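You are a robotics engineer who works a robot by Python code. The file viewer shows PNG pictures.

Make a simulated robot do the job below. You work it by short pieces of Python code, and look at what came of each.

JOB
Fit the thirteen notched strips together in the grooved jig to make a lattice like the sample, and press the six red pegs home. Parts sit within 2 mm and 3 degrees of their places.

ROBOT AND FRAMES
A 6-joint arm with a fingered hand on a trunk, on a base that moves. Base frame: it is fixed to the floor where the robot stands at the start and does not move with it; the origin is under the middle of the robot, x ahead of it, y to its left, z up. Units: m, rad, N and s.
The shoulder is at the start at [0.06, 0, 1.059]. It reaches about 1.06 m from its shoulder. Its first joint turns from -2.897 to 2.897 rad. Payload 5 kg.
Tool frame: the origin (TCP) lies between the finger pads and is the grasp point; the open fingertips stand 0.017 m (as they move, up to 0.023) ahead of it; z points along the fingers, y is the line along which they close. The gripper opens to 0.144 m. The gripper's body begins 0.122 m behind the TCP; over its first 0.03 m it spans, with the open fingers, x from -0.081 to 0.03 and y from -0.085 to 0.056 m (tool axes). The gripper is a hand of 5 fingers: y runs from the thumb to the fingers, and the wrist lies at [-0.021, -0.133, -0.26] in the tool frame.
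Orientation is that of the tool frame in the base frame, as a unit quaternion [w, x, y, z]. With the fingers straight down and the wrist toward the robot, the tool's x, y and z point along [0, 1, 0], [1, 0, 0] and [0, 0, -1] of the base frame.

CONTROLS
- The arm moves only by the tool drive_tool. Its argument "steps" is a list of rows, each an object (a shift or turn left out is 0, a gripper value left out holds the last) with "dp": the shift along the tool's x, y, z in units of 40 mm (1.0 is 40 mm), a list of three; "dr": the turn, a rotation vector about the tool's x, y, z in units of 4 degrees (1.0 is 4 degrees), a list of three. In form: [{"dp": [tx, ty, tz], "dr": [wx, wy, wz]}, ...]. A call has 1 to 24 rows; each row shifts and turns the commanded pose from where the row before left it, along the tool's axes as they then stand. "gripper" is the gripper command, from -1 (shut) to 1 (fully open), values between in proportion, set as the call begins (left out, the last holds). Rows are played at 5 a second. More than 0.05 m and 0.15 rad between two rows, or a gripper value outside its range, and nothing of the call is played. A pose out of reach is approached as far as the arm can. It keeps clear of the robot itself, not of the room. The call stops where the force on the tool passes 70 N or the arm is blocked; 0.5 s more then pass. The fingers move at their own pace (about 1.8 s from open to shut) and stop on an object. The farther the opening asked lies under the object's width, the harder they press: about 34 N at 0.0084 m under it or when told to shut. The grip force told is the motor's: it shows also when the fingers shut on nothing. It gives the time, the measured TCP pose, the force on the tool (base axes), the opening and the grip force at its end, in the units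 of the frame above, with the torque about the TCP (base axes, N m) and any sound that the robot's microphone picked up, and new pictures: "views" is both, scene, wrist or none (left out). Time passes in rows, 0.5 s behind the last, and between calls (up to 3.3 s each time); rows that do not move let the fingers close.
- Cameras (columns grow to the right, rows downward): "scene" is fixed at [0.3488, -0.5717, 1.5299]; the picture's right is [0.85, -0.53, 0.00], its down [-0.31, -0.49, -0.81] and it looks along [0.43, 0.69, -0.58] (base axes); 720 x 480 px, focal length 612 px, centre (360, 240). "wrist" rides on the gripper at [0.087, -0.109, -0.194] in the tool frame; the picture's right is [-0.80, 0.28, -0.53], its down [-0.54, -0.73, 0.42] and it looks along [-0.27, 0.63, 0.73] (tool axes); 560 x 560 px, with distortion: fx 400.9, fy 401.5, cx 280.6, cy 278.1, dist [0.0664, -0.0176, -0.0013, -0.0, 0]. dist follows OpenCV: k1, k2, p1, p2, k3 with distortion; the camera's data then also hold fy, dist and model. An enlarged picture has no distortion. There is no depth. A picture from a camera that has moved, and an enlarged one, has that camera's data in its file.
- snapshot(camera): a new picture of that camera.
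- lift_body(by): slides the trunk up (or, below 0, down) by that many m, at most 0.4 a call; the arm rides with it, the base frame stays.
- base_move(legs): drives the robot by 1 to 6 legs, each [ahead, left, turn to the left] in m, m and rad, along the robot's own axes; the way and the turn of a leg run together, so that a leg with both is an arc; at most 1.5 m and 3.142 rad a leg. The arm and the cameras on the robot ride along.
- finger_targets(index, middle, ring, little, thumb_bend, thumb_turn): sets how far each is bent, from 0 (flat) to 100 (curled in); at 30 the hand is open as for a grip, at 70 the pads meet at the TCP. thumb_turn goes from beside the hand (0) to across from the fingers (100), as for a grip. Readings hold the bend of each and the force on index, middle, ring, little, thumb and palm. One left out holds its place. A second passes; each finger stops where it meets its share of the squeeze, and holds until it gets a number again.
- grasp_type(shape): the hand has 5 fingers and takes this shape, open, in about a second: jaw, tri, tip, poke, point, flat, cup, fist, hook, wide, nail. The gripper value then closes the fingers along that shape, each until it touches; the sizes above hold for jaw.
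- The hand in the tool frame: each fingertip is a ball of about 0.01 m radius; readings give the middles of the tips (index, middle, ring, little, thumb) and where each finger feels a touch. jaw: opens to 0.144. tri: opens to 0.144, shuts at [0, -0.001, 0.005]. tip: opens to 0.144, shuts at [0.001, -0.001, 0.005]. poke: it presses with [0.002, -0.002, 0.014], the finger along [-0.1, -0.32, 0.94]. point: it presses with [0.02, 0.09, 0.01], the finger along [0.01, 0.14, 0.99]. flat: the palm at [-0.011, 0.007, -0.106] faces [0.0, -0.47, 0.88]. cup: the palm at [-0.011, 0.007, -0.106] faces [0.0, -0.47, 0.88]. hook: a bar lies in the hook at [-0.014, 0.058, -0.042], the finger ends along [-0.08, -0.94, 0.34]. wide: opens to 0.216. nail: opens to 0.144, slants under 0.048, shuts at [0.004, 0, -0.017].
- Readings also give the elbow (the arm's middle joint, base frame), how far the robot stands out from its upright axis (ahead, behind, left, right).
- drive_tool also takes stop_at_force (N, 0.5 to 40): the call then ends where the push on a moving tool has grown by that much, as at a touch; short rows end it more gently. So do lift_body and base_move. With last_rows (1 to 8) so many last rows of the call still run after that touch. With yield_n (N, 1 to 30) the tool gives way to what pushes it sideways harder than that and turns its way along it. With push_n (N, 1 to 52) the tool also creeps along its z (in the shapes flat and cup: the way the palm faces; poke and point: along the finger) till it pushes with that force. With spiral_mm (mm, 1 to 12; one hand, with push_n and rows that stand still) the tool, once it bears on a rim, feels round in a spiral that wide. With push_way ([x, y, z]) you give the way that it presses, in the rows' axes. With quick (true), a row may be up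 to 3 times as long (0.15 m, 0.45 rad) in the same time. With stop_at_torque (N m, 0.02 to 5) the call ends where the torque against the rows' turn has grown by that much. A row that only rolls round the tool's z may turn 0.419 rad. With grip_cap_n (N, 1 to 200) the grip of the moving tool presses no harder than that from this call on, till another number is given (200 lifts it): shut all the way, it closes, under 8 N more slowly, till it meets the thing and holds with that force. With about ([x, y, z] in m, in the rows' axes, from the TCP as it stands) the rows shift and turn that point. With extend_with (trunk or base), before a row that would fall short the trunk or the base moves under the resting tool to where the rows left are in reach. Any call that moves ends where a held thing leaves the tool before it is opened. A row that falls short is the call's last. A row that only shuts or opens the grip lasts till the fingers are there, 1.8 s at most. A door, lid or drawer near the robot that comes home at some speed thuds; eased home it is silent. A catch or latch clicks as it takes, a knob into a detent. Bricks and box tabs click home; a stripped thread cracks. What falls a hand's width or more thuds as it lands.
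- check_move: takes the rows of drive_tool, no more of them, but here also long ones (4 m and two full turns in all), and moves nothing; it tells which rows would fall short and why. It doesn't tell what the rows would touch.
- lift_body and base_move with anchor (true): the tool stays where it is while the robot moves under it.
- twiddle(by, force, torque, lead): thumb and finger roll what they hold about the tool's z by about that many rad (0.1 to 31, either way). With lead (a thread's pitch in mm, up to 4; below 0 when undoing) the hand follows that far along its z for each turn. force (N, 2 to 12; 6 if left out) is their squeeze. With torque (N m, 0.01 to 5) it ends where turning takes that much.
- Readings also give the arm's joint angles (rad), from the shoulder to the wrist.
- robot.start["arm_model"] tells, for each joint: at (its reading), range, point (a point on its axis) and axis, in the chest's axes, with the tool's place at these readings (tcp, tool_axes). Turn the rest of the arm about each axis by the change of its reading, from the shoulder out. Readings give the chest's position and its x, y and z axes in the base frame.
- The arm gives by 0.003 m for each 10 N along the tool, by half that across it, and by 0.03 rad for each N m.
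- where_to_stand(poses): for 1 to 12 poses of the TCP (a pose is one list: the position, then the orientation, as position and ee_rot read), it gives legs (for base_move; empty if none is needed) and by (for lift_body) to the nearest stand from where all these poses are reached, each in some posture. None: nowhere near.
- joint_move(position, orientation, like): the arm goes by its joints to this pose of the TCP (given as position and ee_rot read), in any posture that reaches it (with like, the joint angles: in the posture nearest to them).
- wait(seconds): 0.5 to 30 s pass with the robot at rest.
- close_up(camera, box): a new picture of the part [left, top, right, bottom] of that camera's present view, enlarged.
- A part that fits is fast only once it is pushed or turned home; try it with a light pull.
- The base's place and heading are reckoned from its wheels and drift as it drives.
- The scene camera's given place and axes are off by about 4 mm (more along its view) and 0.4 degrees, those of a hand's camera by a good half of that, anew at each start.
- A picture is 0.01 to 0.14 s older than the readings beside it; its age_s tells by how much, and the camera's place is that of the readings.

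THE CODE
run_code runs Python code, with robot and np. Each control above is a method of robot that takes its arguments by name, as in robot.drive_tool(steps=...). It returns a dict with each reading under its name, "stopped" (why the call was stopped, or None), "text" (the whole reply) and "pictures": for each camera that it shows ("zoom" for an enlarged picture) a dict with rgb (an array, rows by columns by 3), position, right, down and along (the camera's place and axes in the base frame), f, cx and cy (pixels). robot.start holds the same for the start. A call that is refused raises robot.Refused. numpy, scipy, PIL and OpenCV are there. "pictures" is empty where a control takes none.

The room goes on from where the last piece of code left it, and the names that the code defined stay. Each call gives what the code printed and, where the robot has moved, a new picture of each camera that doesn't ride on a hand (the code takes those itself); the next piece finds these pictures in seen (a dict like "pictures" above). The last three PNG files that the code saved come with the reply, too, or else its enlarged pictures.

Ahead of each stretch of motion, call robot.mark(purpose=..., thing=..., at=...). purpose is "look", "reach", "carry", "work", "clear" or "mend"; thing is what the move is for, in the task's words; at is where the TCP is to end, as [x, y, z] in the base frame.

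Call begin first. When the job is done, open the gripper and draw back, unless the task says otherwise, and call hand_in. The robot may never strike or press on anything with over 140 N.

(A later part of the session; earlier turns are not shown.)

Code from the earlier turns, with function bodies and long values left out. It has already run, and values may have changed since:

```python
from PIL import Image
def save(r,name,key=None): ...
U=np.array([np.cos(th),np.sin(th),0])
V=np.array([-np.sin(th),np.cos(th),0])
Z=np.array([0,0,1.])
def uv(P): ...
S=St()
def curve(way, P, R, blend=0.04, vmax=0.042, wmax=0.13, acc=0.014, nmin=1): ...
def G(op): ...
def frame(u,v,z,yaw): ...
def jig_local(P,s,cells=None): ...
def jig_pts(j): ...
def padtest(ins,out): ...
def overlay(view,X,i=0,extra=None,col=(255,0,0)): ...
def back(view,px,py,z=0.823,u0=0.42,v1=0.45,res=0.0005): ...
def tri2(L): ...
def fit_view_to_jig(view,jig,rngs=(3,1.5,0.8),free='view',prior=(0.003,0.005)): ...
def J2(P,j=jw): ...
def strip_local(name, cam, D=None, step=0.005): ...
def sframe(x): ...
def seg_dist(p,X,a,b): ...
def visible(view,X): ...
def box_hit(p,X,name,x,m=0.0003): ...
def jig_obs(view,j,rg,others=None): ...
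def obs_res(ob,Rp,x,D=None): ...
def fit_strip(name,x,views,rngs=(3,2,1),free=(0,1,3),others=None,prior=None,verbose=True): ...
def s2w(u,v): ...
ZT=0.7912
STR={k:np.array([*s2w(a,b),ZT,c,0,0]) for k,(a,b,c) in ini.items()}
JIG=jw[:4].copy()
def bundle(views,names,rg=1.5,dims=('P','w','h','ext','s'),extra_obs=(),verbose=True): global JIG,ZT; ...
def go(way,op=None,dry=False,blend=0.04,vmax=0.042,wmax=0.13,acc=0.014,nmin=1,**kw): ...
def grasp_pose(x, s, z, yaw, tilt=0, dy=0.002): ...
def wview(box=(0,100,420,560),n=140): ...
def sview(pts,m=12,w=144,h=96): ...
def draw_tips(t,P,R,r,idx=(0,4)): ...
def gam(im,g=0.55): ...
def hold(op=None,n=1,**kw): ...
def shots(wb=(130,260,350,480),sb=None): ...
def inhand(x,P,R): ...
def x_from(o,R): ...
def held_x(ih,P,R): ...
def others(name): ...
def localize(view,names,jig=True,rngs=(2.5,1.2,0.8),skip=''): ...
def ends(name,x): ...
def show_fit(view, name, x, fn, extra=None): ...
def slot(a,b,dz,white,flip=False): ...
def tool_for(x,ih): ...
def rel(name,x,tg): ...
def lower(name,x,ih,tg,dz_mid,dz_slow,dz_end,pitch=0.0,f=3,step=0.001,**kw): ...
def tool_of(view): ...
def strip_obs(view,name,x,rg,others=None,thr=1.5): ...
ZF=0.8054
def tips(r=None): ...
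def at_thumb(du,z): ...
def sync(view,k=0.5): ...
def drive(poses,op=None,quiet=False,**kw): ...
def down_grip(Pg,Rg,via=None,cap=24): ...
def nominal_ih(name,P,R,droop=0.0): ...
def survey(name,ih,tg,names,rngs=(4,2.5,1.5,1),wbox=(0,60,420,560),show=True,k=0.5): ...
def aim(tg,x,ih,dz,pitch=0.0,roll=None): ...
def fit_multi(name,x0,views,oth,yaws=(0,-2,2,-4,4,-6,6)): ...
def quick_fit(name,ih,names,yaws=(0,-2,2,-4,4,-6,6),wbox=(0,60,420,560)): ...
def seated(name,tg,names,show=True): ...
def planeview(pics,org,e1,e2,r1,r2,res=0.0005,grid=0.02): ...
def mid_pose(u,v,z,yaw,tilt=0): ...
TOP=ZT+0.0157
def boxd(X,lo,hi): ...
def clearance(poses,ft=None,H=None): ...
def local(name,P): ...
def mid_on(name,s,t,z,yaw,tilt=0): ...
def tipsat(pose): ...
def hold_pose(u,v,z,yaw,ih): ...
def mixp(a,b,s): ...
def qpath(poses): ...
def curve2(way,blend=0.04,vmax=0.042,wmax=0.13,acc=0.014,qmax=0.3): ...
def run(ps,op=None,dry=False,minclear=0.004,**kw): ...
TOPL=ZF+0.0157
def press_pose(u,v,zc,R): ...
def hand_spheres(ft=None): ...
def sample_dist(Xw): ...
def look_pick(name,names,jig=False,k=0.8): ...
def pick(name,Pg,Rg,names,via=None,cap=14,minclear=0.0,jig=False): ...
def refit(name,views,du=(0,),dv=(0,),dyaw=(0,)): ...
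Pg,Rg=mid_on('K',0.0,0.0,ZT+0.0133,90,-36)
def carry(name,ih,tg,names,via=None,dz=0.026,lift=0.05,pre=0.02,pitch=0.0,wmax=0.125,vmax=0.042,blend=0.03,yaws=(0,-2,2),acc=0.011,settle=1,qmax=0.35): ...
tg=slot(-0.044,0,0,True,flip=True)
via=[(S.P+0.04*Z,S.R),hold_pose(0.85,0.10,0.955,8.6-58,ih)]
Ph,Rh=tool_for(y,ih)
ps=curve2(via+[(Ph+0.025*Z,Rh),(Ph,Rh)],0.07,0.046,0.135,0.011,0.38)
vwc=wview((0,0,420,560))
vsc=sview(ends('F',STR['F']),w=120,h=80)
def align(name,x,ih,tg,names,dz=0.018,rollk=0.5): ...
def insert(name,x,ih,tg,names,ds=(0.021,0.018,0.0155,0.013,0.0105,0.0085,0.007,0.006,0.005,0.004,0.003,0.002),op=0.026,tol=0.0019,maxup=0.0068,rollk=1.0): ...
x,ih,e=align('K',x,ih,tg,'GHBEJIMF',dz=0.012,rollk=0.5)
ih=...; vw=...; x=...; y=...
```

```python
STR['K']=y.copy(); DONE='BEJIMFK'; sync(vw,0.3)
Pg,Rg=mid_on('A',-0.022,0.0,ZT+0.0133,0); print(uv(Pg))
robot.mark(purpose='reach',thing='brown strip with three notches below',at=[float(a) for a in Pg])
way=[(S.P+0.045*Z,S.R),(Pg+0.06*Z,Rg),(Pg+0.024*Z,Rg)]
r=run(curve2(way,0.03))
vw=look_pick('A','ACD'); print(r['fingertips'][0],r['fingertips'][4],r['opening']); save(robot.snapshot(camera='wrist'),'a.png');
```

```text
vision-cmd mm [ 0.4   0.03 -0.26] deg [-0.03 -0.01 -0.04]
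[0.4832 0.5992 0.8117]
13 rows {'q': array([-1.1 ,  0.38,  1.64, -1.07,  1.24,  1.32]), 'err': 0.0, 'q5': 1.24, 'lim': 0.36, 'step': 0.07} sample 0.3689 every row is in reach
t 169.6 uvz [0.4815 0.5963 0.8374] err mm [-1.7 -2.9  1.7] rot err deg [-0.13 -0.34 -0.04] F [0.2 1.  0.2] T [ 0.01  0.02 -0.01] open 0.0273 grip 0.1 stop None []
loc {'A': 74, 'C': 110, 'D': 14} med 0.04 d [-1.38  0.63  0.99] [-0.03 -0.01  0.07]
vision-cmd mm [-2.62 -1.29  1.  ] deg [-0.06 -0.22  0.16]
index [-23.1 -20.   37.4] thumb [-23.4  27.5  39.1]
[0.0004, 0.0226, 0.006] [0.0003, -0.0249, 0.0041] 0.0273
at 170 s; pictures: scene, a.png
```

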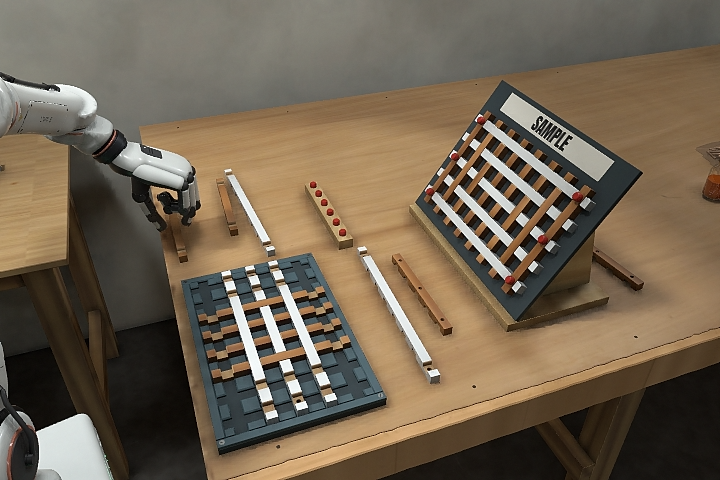

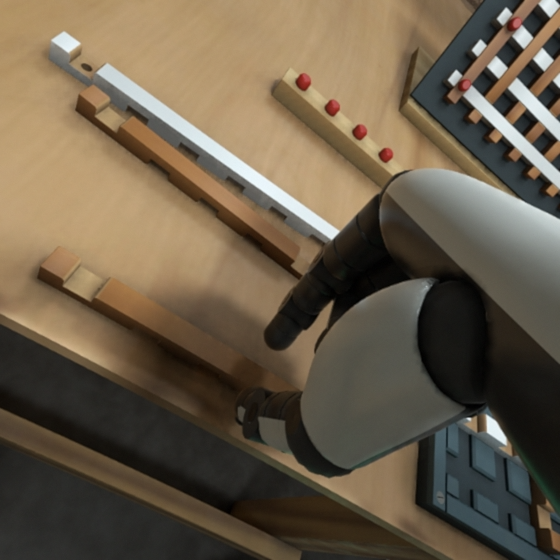

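```python
ih=pick('A',Pg,Rg,'ACD'); print(ih)
tg=slot(0,0.110,0,False)
robot.mark(purpose='carry',thing='brown strip with three notches below to its groove',at=[float(a) for a in tool_for(tg,ih)[0]])
x,ih=carry('A',ih,tg,'GHBEJIMFK',lift=0.055,pre=0.018,pitch=-0.6,blend=0.025)
```

```text
13 rows {'q': array([-1.1 ,  0.42,  1.67, -1.08,  1.18,  1.38]), 'err': 0.0, 'q5': 1.18, 'lim': 0.89, 'step': 0.01} sample 0.4361 every row is in reach
t 172.4 uvz [0.4845 0.5983 0.8134] err mm [ 1.3 -0.9  0. ] rot err deg [0.15 0.18 0.04] F [-0.4  0.9  0.2] T [ 0.02 -0.06 -0.01] open 0.0278 grip 0.1 stop stopped in row 12: the force on the tool changed by as much as was asked; the commanded pose now lies on the row's line, as far along as the tool got []
touch [[0.0034, 0.0254, 0.0179], None, None, None, None]
loc {'A': 74, 'C': 106, 'D': 12} med 0.04 d [-1.76 -0.45  0.31] [ 0.04  0.04 -0.  ]
vision-cmd mm [ 0.11  0.15 -0.96] deg [0.1  0.24 0.1 ]
index [-22.4 -24.6  13.2] thumb [-21.6  26.   15.6]
Traceback (most recent call last):
  File "code86", line 2, in <module>
    ih=pick('A',Pg,Rg,'ACD'); print(ih)
  File "code66", line 6, in pick
    assert local(name,t_)[2]<0.0152,'not down'
           ^^^^^^^^^^^^^^^^^^^^^^^^
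AssertionError: not down
at 172 s; pictures: scene, 1638_zoom.png, 1639_zoom.png, 1640_zoom.png
```

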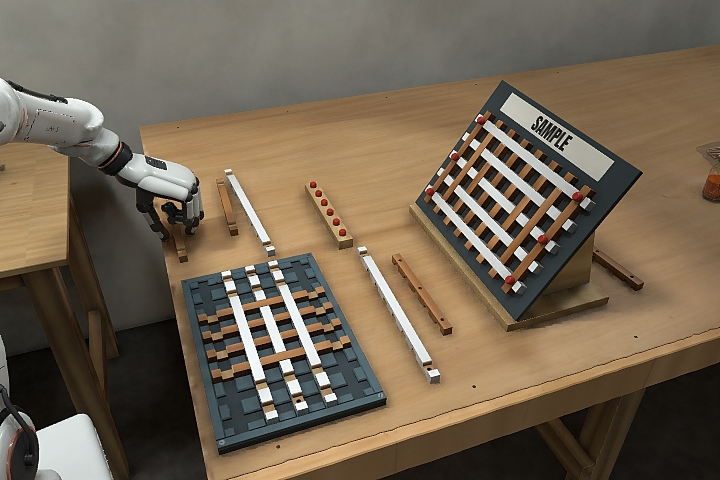

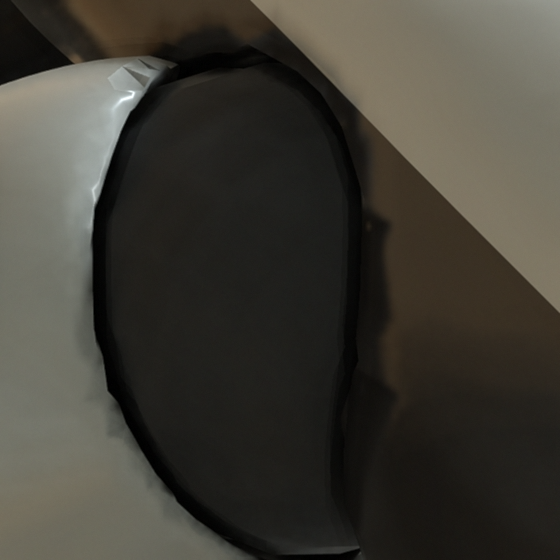

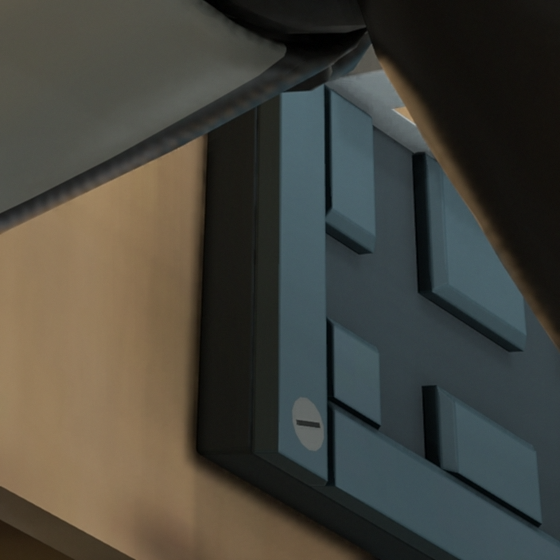

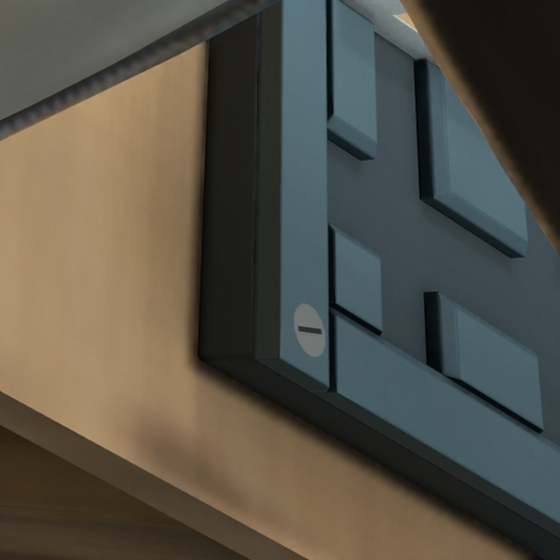

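```python
def grip(name,names,cap=14,jig=False):
    r=hold(0.0,n=1,grip_cap_n=cap)
    if r['grasp_force']<3: r=hold(None,n=2)
    print(r['touch'],r['finger forces']); assert r['grasp_force']>3 and r['opening']>0.008
    vw=wview((0,0,420,560)); nm=[k for k in names if k!=name]; localize(vw,nm,jig=jig); Pt,Rt=tool_of(vw)
    y=STR[name].copy(); o,R=sframe(y); y[:2]+=uv(R[:,1]*((Pt-o)@R[:,1]))[:2]
    y=fit_strip(name,y,[vw],rngs=(4,2.5,1.5,1)); STR[name]=y; sync(vw,0.3)
    return inhand(y,Pt,Rt)
def pick(name,Pg,Rg,names,via=None,cap=14,minclear=0.0,jig=False):
    ps=curve((via or [(Pg+0.012*Z,Rg)])+[(Pg+0.004*Z,Rg)],S.P,S.R,vmax=0.005,acc=0.005,wmax=0.04,blend=0.004)+[(Pg+(0.004-0.001*k)*Z,Rg) for k in range(1,9)]
    r=run(ps,stop_at_force=2.5,minclear=minclear); print('touch',r.get('touch'))
    vw=look_pick(name,names,jig,k=0.5); assert tool_of(vw)[0][2]<Pg[2]+0.0016,'not down'
    return grip(name,names,cap,jig)
ih=grip('A','ACD'); print(ih)
tg=slot(0,0.110,0,False)
robot.mark(purpose='carry',thing='brown strip with three notches below to its groove',at=[float(a) for a in tool_for(tg,ih)[0]])
x,ih=carry('A',ih,tg,'GHBEJIMFK',lift=0.055,pre=0.018,pitch=-0.6,blend=0.025)
```

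```text
t 173.9 uvz [0.4845 0.5982 0.8132] err mm [ 1.2 -1.1  0.3] rot err deg [ 0.09  0.06 -0.01] F [ 0.2 -0.4  0.8] T [ 0.   -0.02  0.02] open 0.0126 grip 13.8 stop None []
[[0.0013, 0.0095, 0.0044], None, None, None, [0.0002, -0.0077, 0.0044]] [13.7, 0.0, 0.0, 0.1, 13.5, 0.1]
loc {'C': 106, 'D': 14} med 0.03 d [-0.78 -0.14  0.01] [ 0.04  0.12 -0.01]
A [ 0.4842  0.6217  0.7934 92.3939  0.      0.    ] [(67, 0.15)]
vision-cmd mm [ 0.71  0.29 -1.02] deg [0.04 0.21 0.03]
(array([0.022 , 0.0003, 0.0186]), array([[ 0.9992, -0.0408,  0.0015],
       [-0.0408, -0.9992, -0.0057],
       [ 0.0017,  0.0056, -1.    ]]))
strip to sample 0.265
19 rows {'q': array([-0.7 ,  0.4 ,  1.58, -1.07,  2.08,  1.88]), 'err': 0.0, 'q5': 1.19, 'lim': 0.74, 'step': 0.08} sample 0.3422 every row is in reach
t 178.1 uvz [0.5726 0.3544 0.8507] err mm [ 1.3 -0.6  1. ] rot err deg [-0.15 -0.09  0.08] F [ 0.4  0.3 -0.3] T [-0.01 -0.01  0.01] open 0.0119 grip 14.4 stop None []
loc {'G': 75, 'B': 39, 'E': 38, 'J': 89, 'I': 28, 'M': 41, 'F': 95, 'K': 69, 'jig': 71} med 0.07 d [ 1.74  0.65 -0.24] [-0.06  0.07 -0.01]
best 138 of 177 [ 0.5955  0.3554  0.8314 -0.1918  0.698   1.3463]
off target (along, across, up) mm: end0 [ 2.05  1.54 27.38] end1 [ 2.03  1.75 24.7 ] roll 1.35
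vision-cmd mm [2.49 1.36 0.57] deg [-0.15  0.    0.03]
grip 13.2 13.2 ih [21.6  0.  19.1]
at 178 s; pictures: scene, a.png, b.png
```

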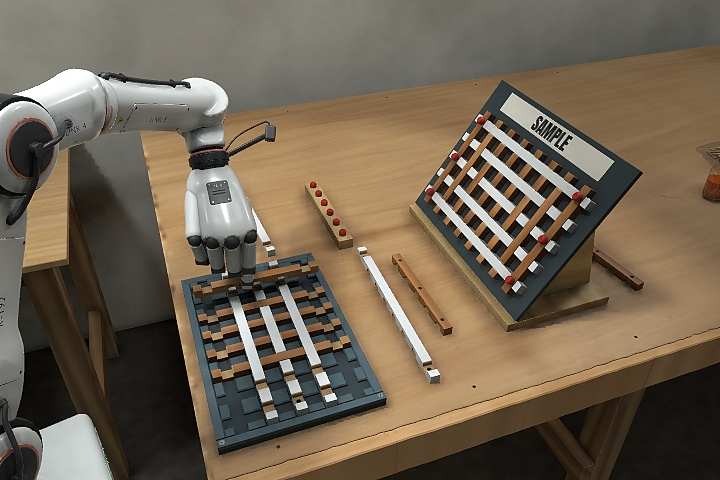

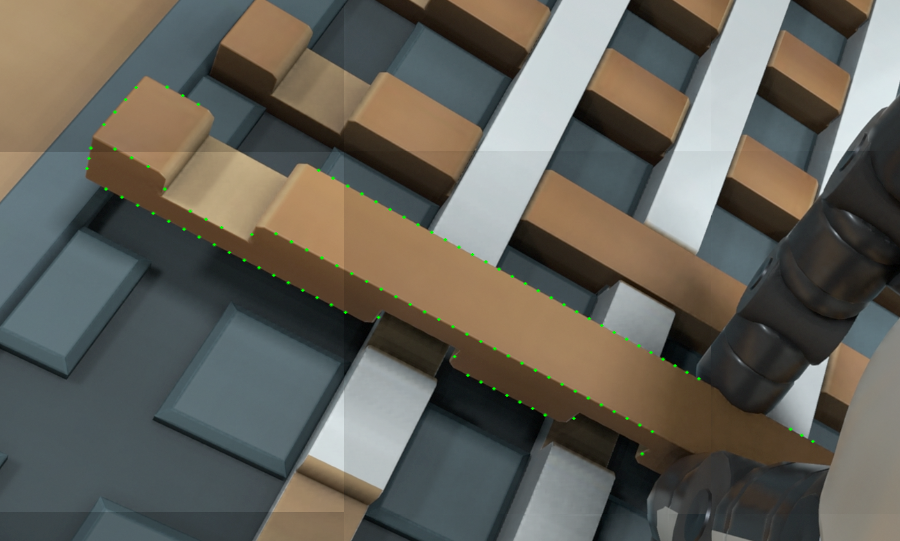

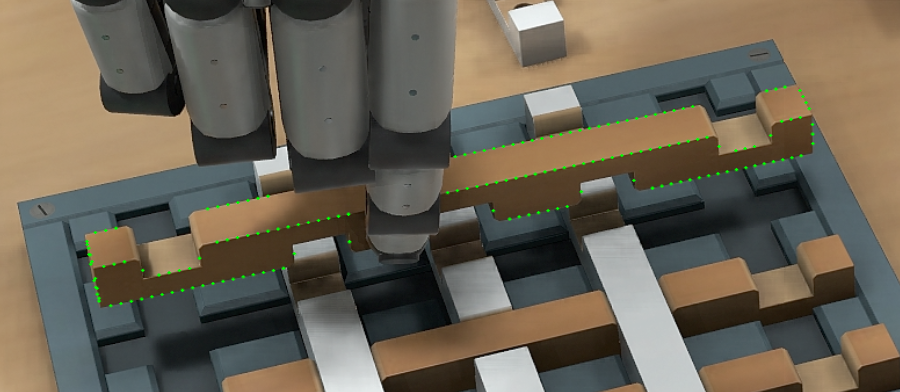

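```python
tg=slot(0.0003,0.110,0,False)
x,ih,y,vw=insert('A',x,ih,tg,'GHBEJIMFK',op=0.027,rollk=0.7)
```

```text
12 rows {'q': array([-0.71,  0.43,  1.61, -1.04,  2.01,  1.94]), 'err': 0.0, 'q5': 2.01, 'lim': 0.77, 'step': 0.03} sample 0.3327 every row is in reach
t 180.5 uvz [0.5705 0.3524 0.8278] err mm [-1.3 -2.4  0. ] rot err deg [-0.01  0.    0.1 ] F [-0.9  0.6  0. ] T [-0.    0.01  0.07] open 0.0123 grip 13.9 stop stopped in row 10: the force on the tool changed by as much as was asked; the commanded pose now lies on the row's line, as far along as the tool got []
[[0.001, 0.0085, 0.006], None, None, None, [0.0016, -0.0079, 0.0039]]
loc {'G': 39, 'B': 39, 'E': 36, 'J': 90, 'I': 30, 'M': 42, 'F': 88, 'K': 64, 'jig': 74} med 0.08 d [2.27 0.69 0.29] [-0.04  0.04  0.02]
best 109 of 133 [ 0.5933  0.3538  0.8094 -0.297   1.3365  2.3341]
off target (along, across, up) mm: end0 [-0.5   0.08  6.56] end1 [-0.56  0.03  1.43] roll 2.33
vision-cmd mm [-0.63 -0.78  0.73] deg [-0.02  0.01  0.08]
t 182.0 uvz [0.5705 0.3526 0.828 ] err mm [-1.  -1.8 -0.2] rot err deg [ 0.   -0.    0.06] F [ 0.3 -0.  -0.1] T [0.04 0.03 0.01] open 0.0309 grip 14.3 stop None []
loc {'B': 39, 'E': 36, 'J': 91, 'I': 31, 'M': 42, 'F': 90, 'K': 67, 'jig': 69} med 0.09 d [2.2  0.77 0.03] [-0.06  0.03  0.06]
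A [ 0.5932  0.354   0.8053 -0.2982 -0.0128  0.4271] [(55, 0.01), (72, 0.03)]
off target (along, across, up) mm: end0 [-0.56  0.39 -0.13] end1 [-0.56  0.13 -0.09] roll 0.43
at 182 s; pictures: scene, a.png, b.png
```

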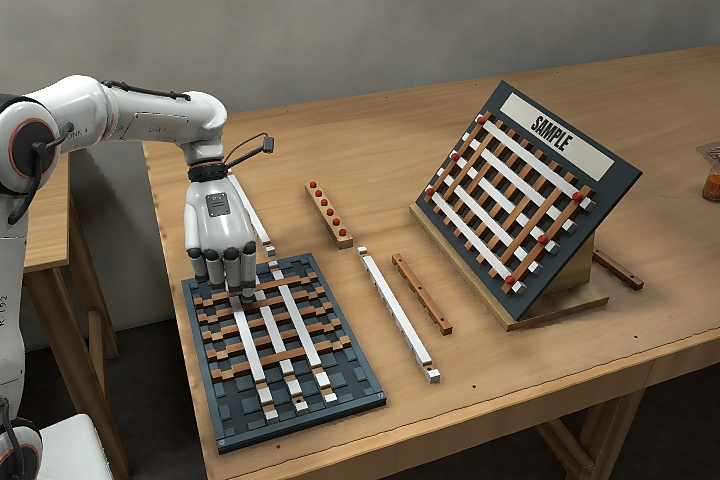

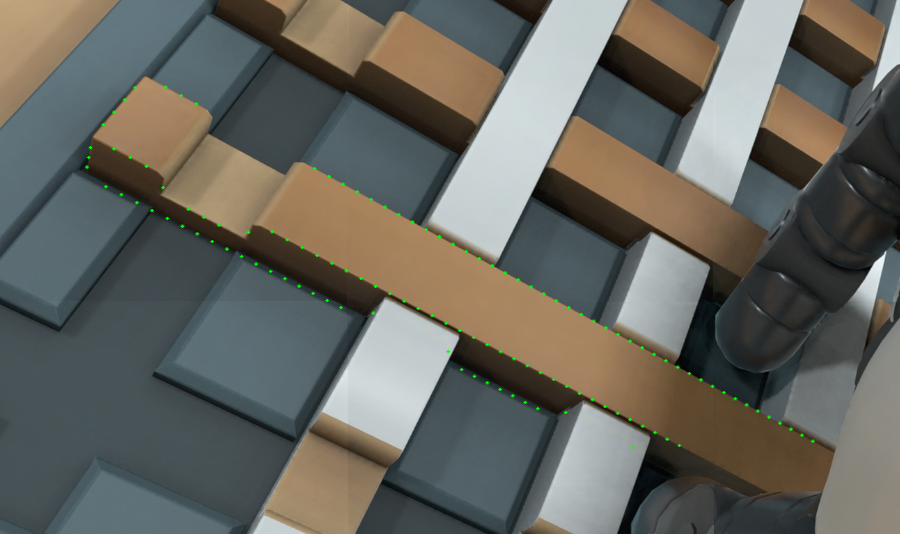

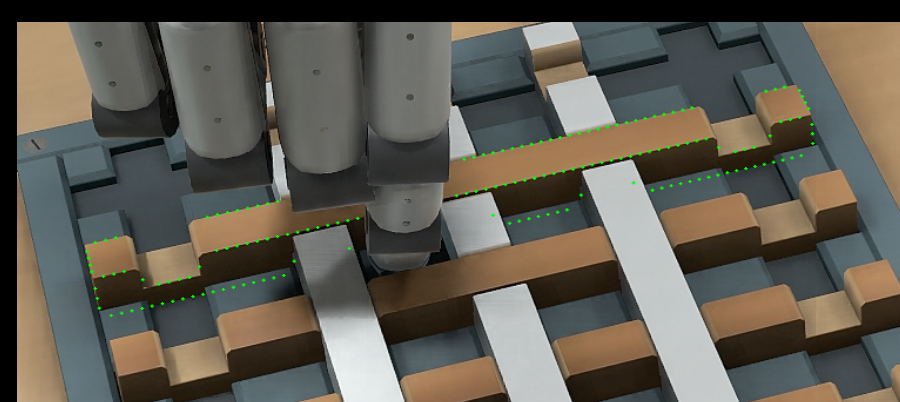

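```python
print(S.r['finger forces'],S.r.get('touch'),S.r['fingertips'][0],S.r['fingertips'][4])
STR['A']=y.copy(); DONE='BEJIMFKA'; sync(vw,0.3)
Pg,Rg=mid_on('C',-0.022,0.001,ZT+0.0133,0); print(uv(Pg))
robot.mark(purpose='reach',thing='second brown strip with three notches below',at=[float(a) for a in Pg])
way=[(S.P+0.045*Z,S.R),(Pg+0.06*Z,Rg),(Pg+0.024*Z,Rg)]
r=run(curve2(way,0.025),op=0.0315)
vw=look_pick('C','CD'); print(r['fingertips'][0],r['fingertips'][4],r['opening']); save(robot.snapshot(camera='wrist'),'a.png');
```

```text
[0.1, 0.0, 0.1, 0.1, 0.1, 0.0] None [0.0015, 0.0257, 0.0046] [-0.0003, -0.0244, 0.0038]
vision-cmd mm [-0.38 -0.24  0.31] deg [-0.02 -0.    0.05]
[0.5967 0.6538 0.8117]
17 rows {'q': array([-0.96,  0.66,  1.22, -1.05,  1.3 ,  1.11]), 'err': 0.0, 'q5': 1.3, 'lim': 0.73, 'step': 0.08} sample 0.3384 every row is in reach
t 185.9 uvz [0.5944 0.6522 0.8398] err mm [-2.3 -1.6  4.1] rot err deg [-0.05 -0.41 -0.08] F [-0.4  0.2 -0.5] T [0.02 0.01 0.01] open 0.0331 grip 0.1 stop None []
loc {'C': 77, 'D': 15} med 0.06 d [-1.28  0.82  0.18] [0.13 0.22 0.1 ]
vision-cmd mm [-2.34 -0.68  2.99] deg [ 0.15 -0.25  0.26]
index [-23.4 -21.7  40.9] thumb [-23.1  30.8  40.7]
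[-0.0004, 0.025, 0.0045] [0.0001, -0.0275, 0.0045] 0.0331
at 186 s; pictures: scene, a.png
```

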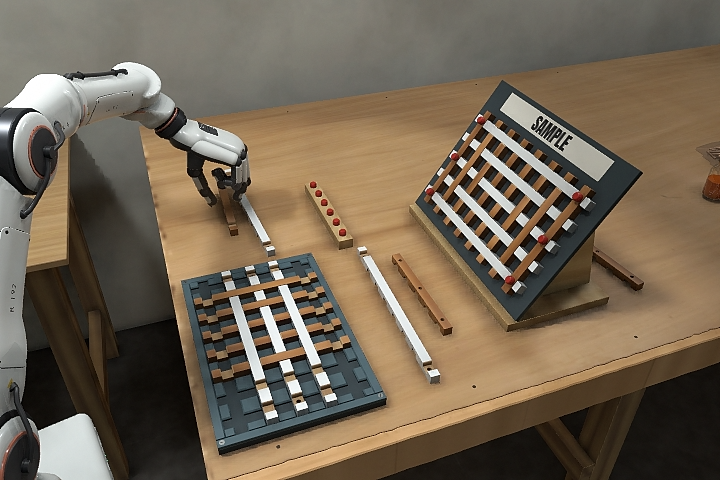

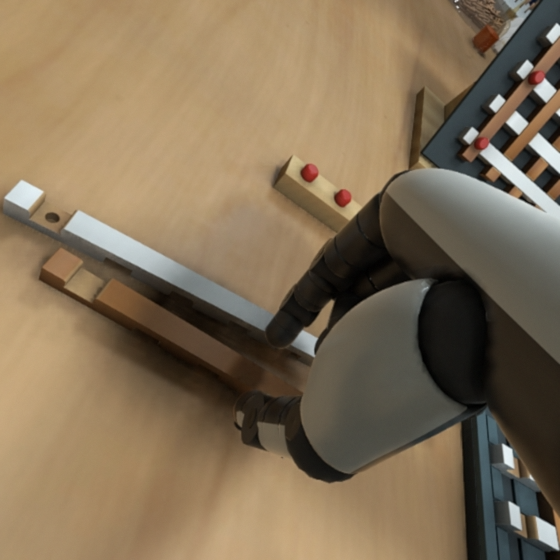

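```python
vs=sview(ends('D',STR['D'])+ends('C',STR['C']),m=14,w=120,h=80)
localize(vw,'C',jig=True)
refit('D',[vw,vs],du=(-0.003,-0.006,-0.009),dyaw=(1,2,3)); refit('C',[vw,vs],dyaw=(0,1,-1))
localize(vw,'CD',jig=True)
Image.fromarray(planeview(vw.pics(),TOP*Z,U,V,(0.54,0.74),(0.5,0.85))).save('a.png')
Pg,Rg=mid_on('C',-0.022,0.001,ZT+0.0133,0); i_,t_=tipsat((Pg,Rg)); print('index vs D',local('D',i_),'vs C',local('C',i_))
```

```text
loc {'C': 78} med 0.04 d [-1.35  0.82  0.33] [0.13 0.22 0.08]
D 185 of 218 [ 0.6388  0.6465  0.7934 92.9283  0.      0.    ]
C 128 of 185 [ 0.5988  0.676   0.7934 87.25    0.      0.    ]
loc {'C': 78, 'D': 101} med 0.04 d [-1.4   0.84  0.26] [0.12 0.2  0.09]
index vs D [0.0065 0.0169 0.0138] vs C [-0.0227 -0.024   0.0138]
at 186 s; pictures: a.png
```

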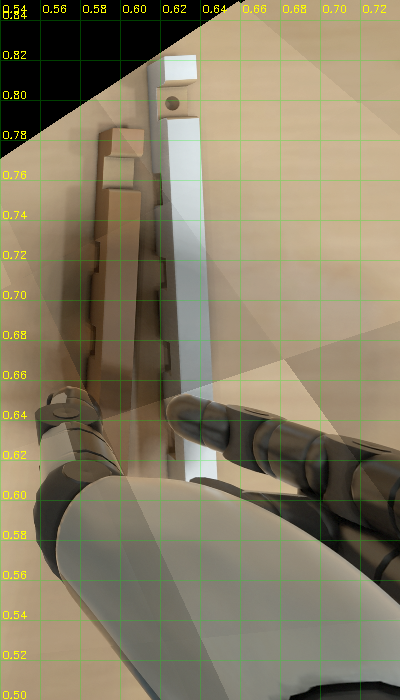

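```python
sync(vw,0.3)
Pm,Rg=mid_on('C',-0.022,0.001,ZT+0.029,0)
r=run(curve([(Pm,Rg)],S.P,S.R,vmax=0.005,acc=0.004),op=0.0225)
vw=look_pick('C','CD',k=0.6); yi=r['fingertips'][0][1]; print(r['fingertips'][0],r['fingertips'][4])
Pg,Rg=mid_on('C',-0.022,yi-0.0193,ZT+0.0133,0); i_,t_=tipsat((Pg,Rg)); print('index vs D',local('D',i_),'vs C',local('C',i_),'thumb',local('C',t_))
ih=pick('C',Pg,Rg,'CD'); print(ih)
```

```text
vision-cmd mm [-0.54 -0.18  0.74] deg [ 0.02 -0.07  0.04]
4 rows {'q': array([-0.96,  0.66,  1.24, -1.04,  1.29,  1.13]), 'err': 0.0, 'q5': 1.29, 'lim': 1.2, 'step': 0.01} sample 0.3392 every row is in reach
t 187.9 uvz [0.5985 0.6525 0.8299] err mm [ 1.8 -1.3  2.5] rot err deg [ 0.1  -0.24 -0.49] F [ 0.   1.  -0.5] T [-0.01  0.01 -0.04] open 0.0218 grip 0.1 stop None []
loc {'C': 76, 'D': 91} med 0.04 d [-1.83  0.33  0.77] [0.05 0.14 0.02]
vision-cmd mm [-0.11 -0.09  1.05] deg [-0.02 -0.2  -0.4 ]
index [-21.9 -20.4  28.9] thumb [-22.   24.5  30.7]
[0.0006, 0.0215, 0.0062] [0.0002, -0.0234, 0.0043]
index vs D [0.008  0.0214 0.0121] vs C [-0.0217 -0.0193  0.0121] thumb [-0.0221  0.0256  0.014 ]
12 rows {'q': array([-0.96,  0.68,  1.26, -1.05,  1.25,  1.17]), 'err': 0.0, 'q5': 1.25, 'lim': 1.2, 'step': 0.01} sample 0.3363 every row is in reach
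t 190.4 uvz [0.5977 0.6523 0.8116] err mm [ 2.2 -1.6  0. ] rot err deg [ 0.06  0.25 -0.01] F [ 0.9  0.5 -0.6] T [ 0.03 -0.03 -0.02] open 0.0235 grip 0.0 stop stopped in row 10: the force on the tool changed by as much as was asked; the commanded pose now lies on the row's line, as far along as the tool got []
touch None
loc {'C': 74, 'D': 20} med 0.05 d [-1.18  0.41  0.92] [0.05 0.07 0.06]
vision-cmd mm [1.23 0.63 0.8 ] deg [0.06 0.31 0.06]
index [-20.4 -19.6  14.7] thumb [-21.4  24.4  14.9]
t 191.9 uvz [0.5958 0.6526 0.8137] err mm [-0.4 -1.6  1.7] rot err deg [0.03 0.09 0.05] F [-0.3 -1.1 -0.5] T [ 0.03  0.01 -0.02] open 0.0139 grip 14.1 stop None []
[[0.0005, 0.0081, 0.0051], None, None, None, [0.0001, -0.0071, 0.0042]] [12.4, 0.0, 0.0, 0.0, 12.4, 0.0]
loc {'D': 17} med 0.13 d [-0.01  0.68 -0.51] [0.09 0.06 0.13]
C [ 0.5979  0.676   0.7934 88.6007  0.      0.    ] [(67, 0.09)]
vision-cmd mm [ 0.93  0.17 -1.12] deg [0.18 0.12 0.23]
(array([ 0.0216, -0.    ,  0.0176]), array([[ 0.9998, -0.0191,  0.0034],
       [-0.0191, -0.9998, -0.005 ],
       [ 0.0035,  0.005 , -1.    ]]))
at 192 s; pictures: scene, 1820_zoom.png, 1821_zoom.png, 1822_zoom.png
```

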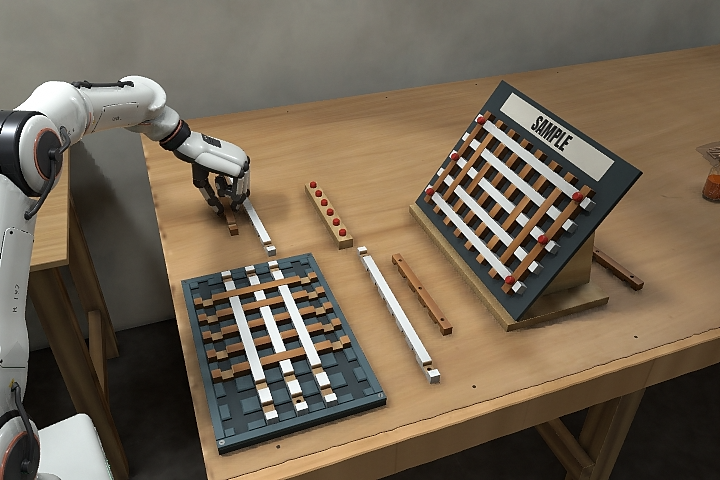

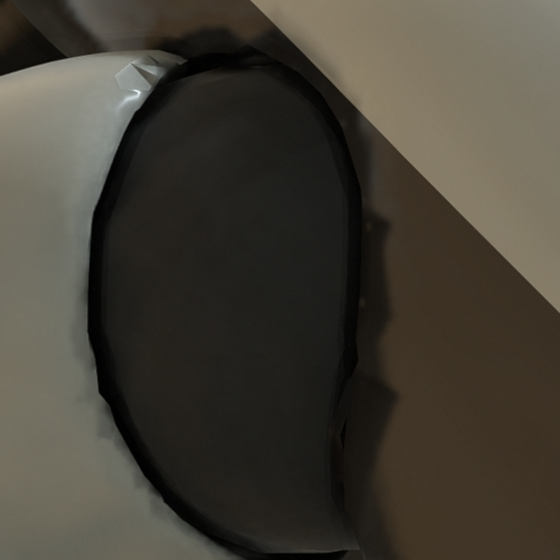

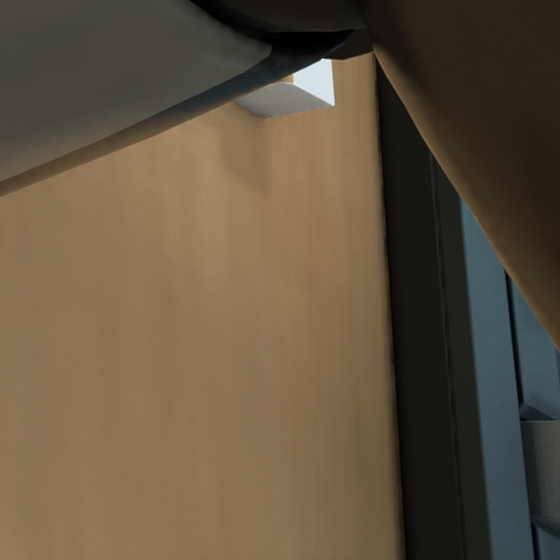

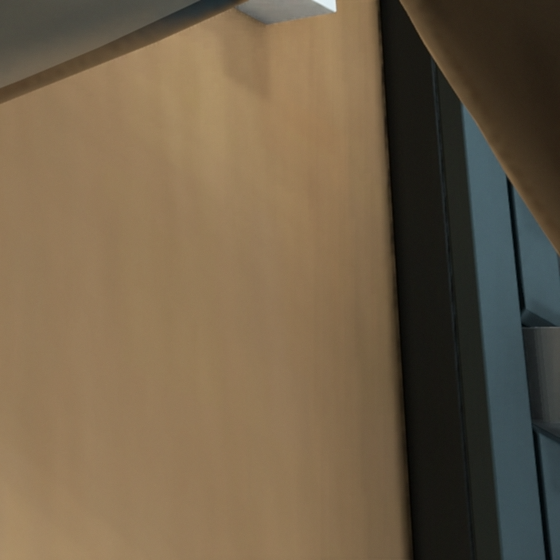

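```python
tg=slot(0.0002,-0.110,0,False)
robot.mark(purpose='carry',thing='second brown strip with three notches below to its groove',at=[float(a) for a in tool_for(tg,ih)[0]])
x,ih=carry('C',ih,tg,'GHBEJIMFKA',lift=0.06,pre=0.02,pitch=-0.6,blend=0.025)
```

```text
strip to sample 0.266
19 rows {'q': array([-0.37, -0.01,  2.11, -1.06,  1.74,  1.82]), 'err': 0.0, 'q5': 1.26, 'lim': 0.46, 'step': 0.1} sample 0.3374 every row is in reach
t 196.6 uvz [0.5697 0.132  0.8496] err mm [-1.2 -2.2  0.9] rot err deg [ 0.03 -0.09 -0.35] F [ 0.3  0.5 -1.2] T [-0.    0.01 -0.01] open 0.0139 grip 13.6 stop None []
loc {'B': 24, 'J': 33, 'M': 45, 'F': 37, 'K': 16, 'jig': 9} med 0.07 d [ 1.04 -0.15  0.18] [-0.02  0.03 -0.06]
best 129 of 158 [ 0.5922  0.1317  0.8304 -0.6399  0.5944  1.1685]
off target (along, across, up) mm: end0 [-0.55 -1.26 26.17] end1 [-0.57 -2.79 23.89] roll 1.17
vision-cmd mm [-0.71 -1.45  0.47] deg [-0.08 -0.16 -0.24]
grip 12.3 12.3 ih [21.7  0.4 19.1]
at 197 s; pictures: scene, a.png, b.png
```

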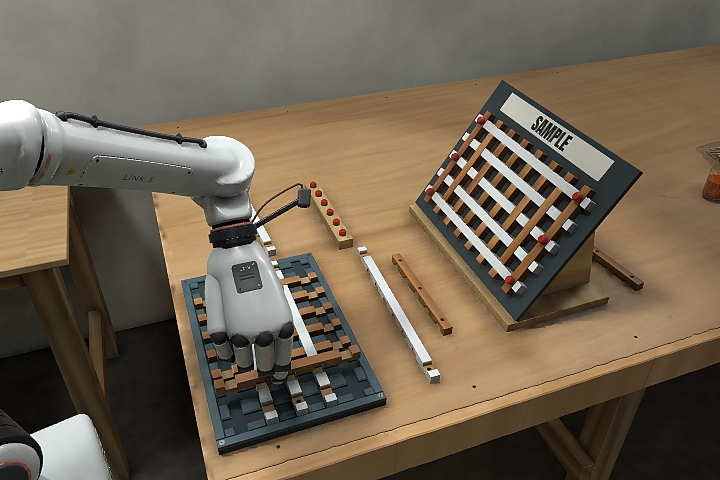

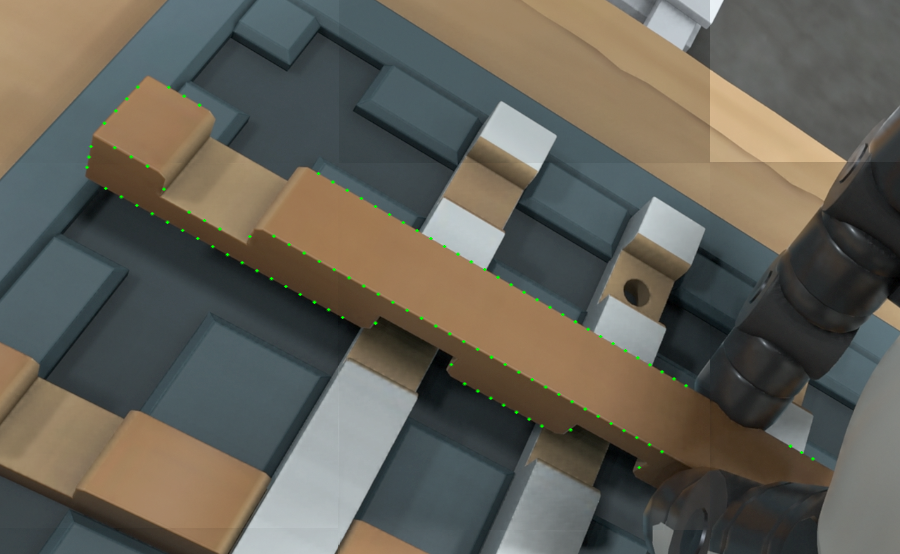

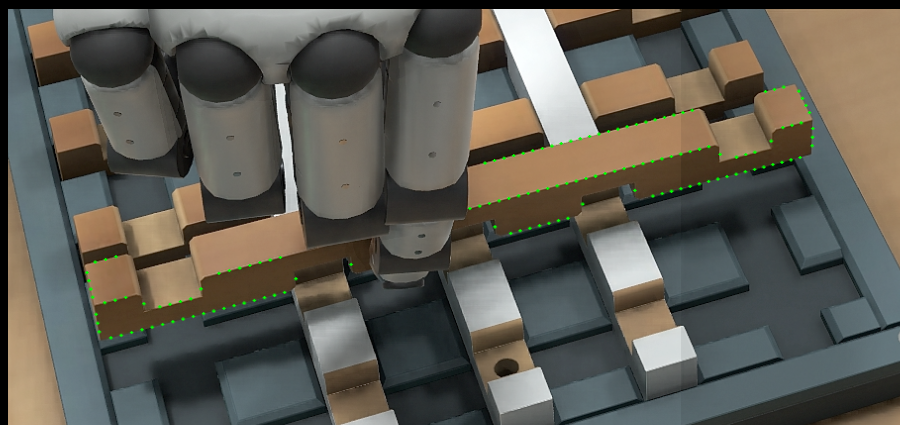

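```python
x,ih,y,vw=insert('C',x,ih,tg,'GHBEJIMFKA',op=0.029,rollk=0.7)
```

```text
12 rows {'q': array([-0.38,  0.02,  2.14, -1.05,  1.67,  1.89]), 'err': 0.0, 'q5': 1.67, 'lim': 0.43, 'step': 0.03} sample 0.3427 every row is in reach
t 198.9 uvz [0.5699 0.1345 0.8307] err mm [-0.7 -0.2  0. ] rot err deg [ 0.07 -0.18 -0.06] F [-0.4 -1.2  0.2] T [-0.01 -0.   -0.02] open 0.0139 grip 13.4 stop stopped in row 9: the force on the tool changed by as much as was asked; the commanded pose now lies on the row's line, as far along as the tool got []
[[0.0001, 0.0092, 0.0049], None, None, None, [-0.0003, -0.0075, 0.0038]]
loc {'B': 26, 'J': 41, 'M': 44, 'F': 45, 'K': 12, 'jig': 9} med 0.06 d [ 1.41 -0.11 -0.06] [ 0.03  0.04 -0.11]
best 130 of 150 [ 0.5931  0.1351  0.8127 -0.2177 -0.1799  2.136 ]
off target (along, across, up) mm: end0 [0.29 1.36 6.95] end1 [0.29 1.38 7.64] roll 2.14
vision-cmd mm [0.36 1.46 0.31] deg [ 0.14 -0.1   0.02]
NOT released
at 199 s; pictures: scene, a.png, b.png
```

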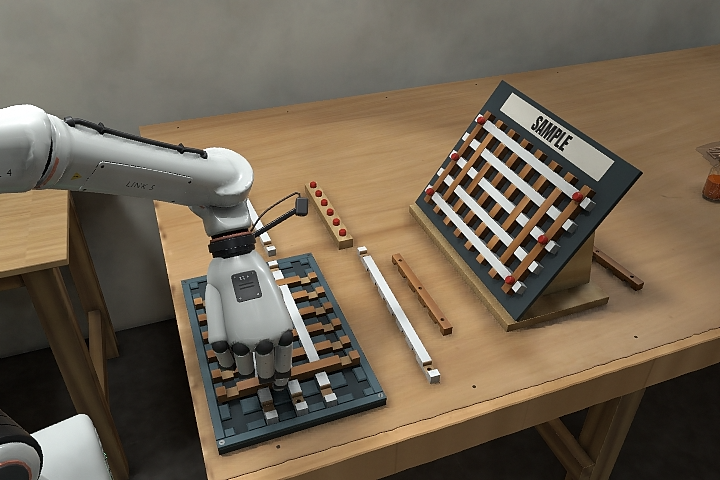

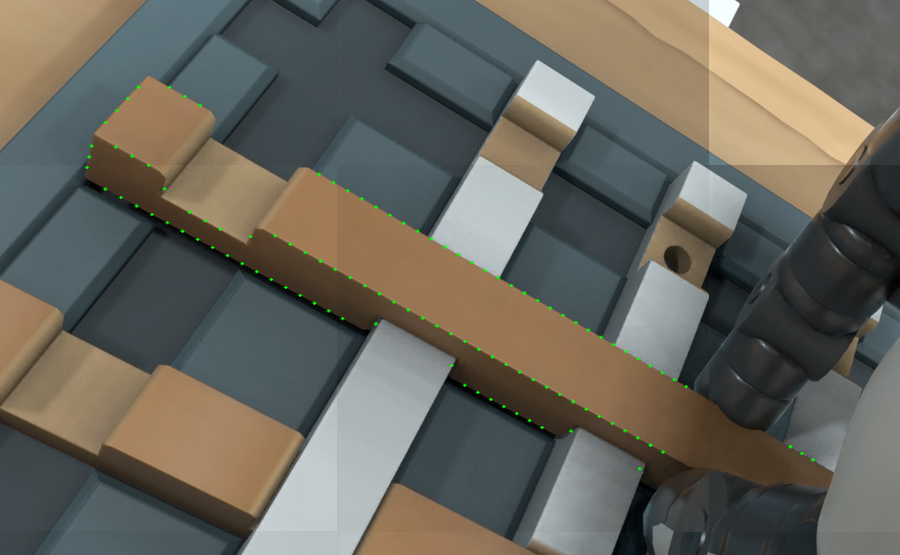

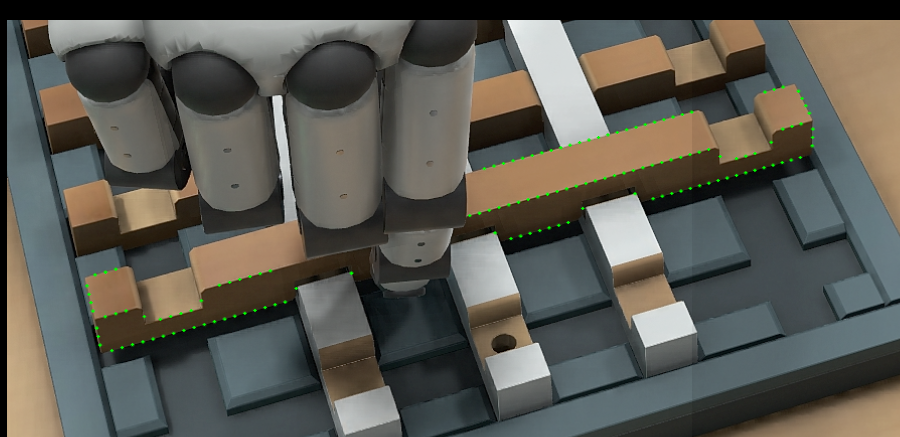

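```python
sync(vw,0.6); x[2]+=0.001
x,ih,y,vw=insert('C',x,ih,tg,'GHBEJIMFKA',ds=(0.0075,0.007,0.006,0.005,0.004,0.003,0.002),op=0.029,rollk=0.8)
```

```text
vision-cmd mm [0.18 0.73 0.15] deg [ 0.07 -0.05  0.01]
7 rows {'q': array([-0.39,  0.03,  2.14, -1.05,  1.68,  1.89]), 'err': 0.0, 'q5': 1.68, 'lim': 0.43, 'step': 0.01} sample 0.3423 every row is in reach
t 200.9 uvz [0.5694 0.1332 0.8296] err mm [-1.3 -1.7  0. ] rot err deg [-0.13  0.04  0.16] F [-0.1  0.5 -1.6] T [-0.01 -0.02  0.02] open 0.0138 grip 13.9 stop stopped in row 7: the force on the tool changed by as much as was asked; the commanded pose now lies on the row's line, as far along as the tool got []
[[0.0012, 0.0082, 0.0043], None, None, None, [0.0002, -0.0077, 0.0042]]
loc {'B': 23, 'J': 40, 'M': 45, 'F': 41, 'K': 12, 'jig': 9} med 0.05 d [1.44 0.6  0.56] [ 0.12  0.02 -0.1 ]
best 101 of 121 [ 0.5927  0.1332  0.8106 -0.1207  0.3472  1.5516]
off target (along, across, up) mm: end0 [-0.12 -0.81  5.89] end1 [-0.13 -0.35  4.56] roll 1.55
vision-cmd mm [-0.09 -0.84 -0.53] deg [-0.07  0.09  0.03]
t 202.4 uvz [0.5696 0.1327 0.8294] err mm [-1.  -1.8  0.1] rot err deg [-0.2  -0.01 -0.09] F [ 0.1 -3.1  2.3] T [ 0.   -0.02 -0.02] open 0.0368 grip 0.0 stop None []
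loc {'B': 10, 'J': 39, 'M': 40, 'F': 43, 'K': 15, 'jig': 10} med 0.05 d [1.79 0.02 0.31] [ 0.16  0.04 -0.03]
C [ 0.5925  0.1333  0.8059 -0.2542 -0.0348  0.5536] [(56, 0.02), (62, 0.11)]
off target (along, across, up) mm: end0 [-0.28 -0.44  0.43] end1 [-0.28 -0.53  0.56] roll 0.55
at 203 s; pictures: scene, a.png, b.png
```

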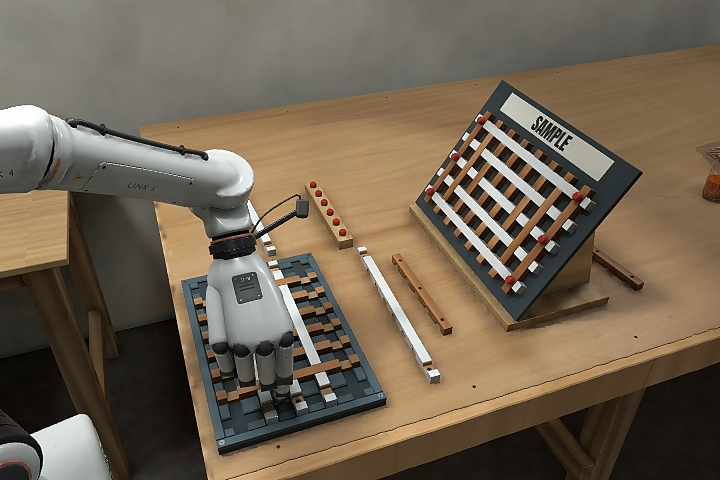

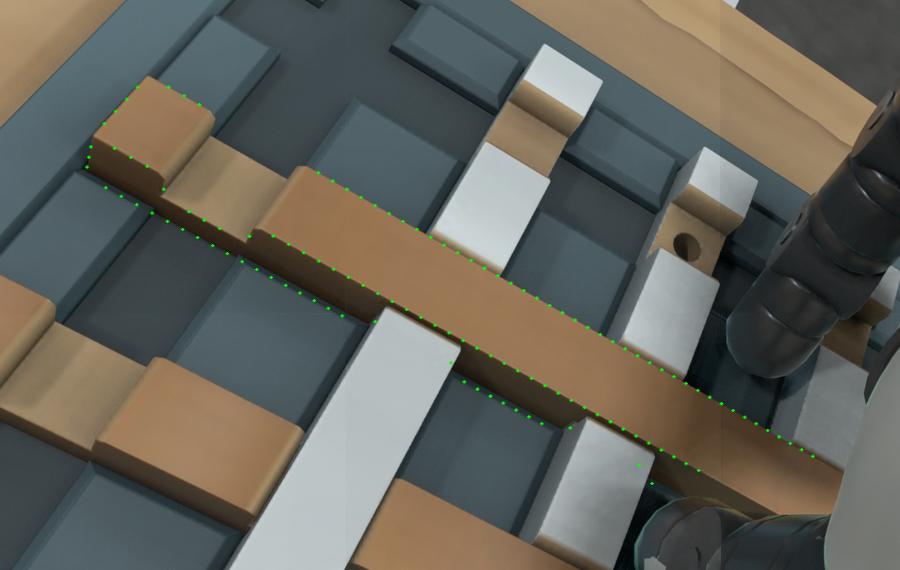

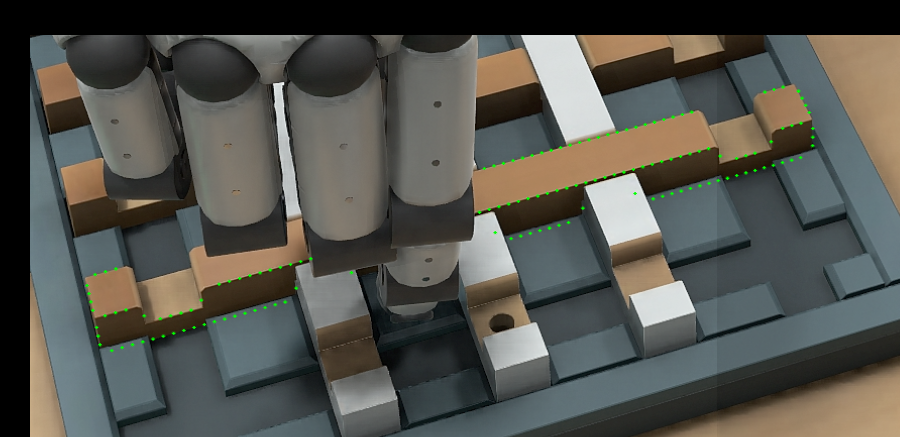

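```python
STR['C']=y.copy(); DONE='BEJIMFKAC'; sync(vw,0.3)
Pg,Rg=mid_on('G',0.0,0.0,ZT+0.0133,0); print(uv(Pg))
robot.mark(purpose='reach',thing='white strip with six notches below',at=[float(a) for a in Pg])
way=[(S.P+0.045*Z,S.R),(Pg+0.055*Z,Rg),(Pg+0.024*Z,Rg)]
r=run(curve2(way,0.025))
vw=look_pick('G','GHBEIA',jig=True); print(r['fingertips'][0],r['fingertips'][4],r['opening'])
vs=sview(ends('C',STR['C'])+ends('A',STR['A']),w=120,h=80)
def scene_check(vs,names):
    for k in names:
        y=STR[k].copy(); y[2]=ZF; y[4:]=0
        y=fit_strip(k,y,[vs],free=(0,1,3),rngs=(1.5,1),verbose=False); o,R=frame(*JIG); c=(sframe(y)[0]-o)@R
        print(k,'if flush, off its groove by mm',((c[:2]-np.round(c[:2]/0.022)*0.022)*1000).round(2),'yaw %.2f'%((y[3]-JIG[3]+45)%90-45))
scene_check(vs,'CMBEIAKJF')
Image.fromarray(planeview(vs.pics(),TOPL*Z,U,V,(0.45,0.74),(0.04,0.45))).save('a.png')
```

```text
vision-cmd mm [ 0.11 -1.83 -0.54] deg [ 0.13 -0.1  -0.01]
[0.8107 0.2414 0.8117]
16 rows {'q': array([-0.16,  0.26,  1.82, -0.65,  0.59,  0.62]), 'err': 0.0, 'q5': 0.59, 'lim': 0.43, 'step': 0.19} sample 0.1146 every row is in reach
t 206.3 uvz [0.8132 0.2396 0.8373] err mm [ 2.5 -1.8  1.6] rot err deg [-0.11  0.4   0.09] F [ 0.  -0.2 -0.7] T [0.07 0.02 0.02] open 0.0313 grip 0.0 stop None []
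loc {'G': 102, 'H': 80} med 0.05 d [0.32 0.96 1.12] [ 0.03 -0.08  0.03]
vision-cmd mm [3.14 0.28 0.39] deg [-0.01  0.28  0.09]
index [ -0.6 -28.5  36.7] thumb [ 0.3 23.  38.4]
[-0.0007, 0.0254, 0.0059] [0.0003, -0.0261, 0.0044] 0.0313
C if flush, off its groove by mm [-0.22  0.02] yaw -0.00
M if flush, off its groove by mm [0.29 0.25] yaw -0.02
B if flush, off its groove by mm [0.26 0.17] yaw 0.00
E if flush, off its groove by mm [0.26 0.33] yaw 0.01
I if flush, off its groove by mm [0.14 0.31] yaw 0.03
A if flush, off its groove by mm [-0.38  0.38] yaw 0.07
K if flush, off its groove by mm [-0.07  0.29] yaw 0.03
J if flush, off its groove by mm [0.03 0.53] yaw 0.03
F if flush, off its groove by mm [0.07 0.24] yaw 0.05
at 206 s; pictures: scene, a.png
```

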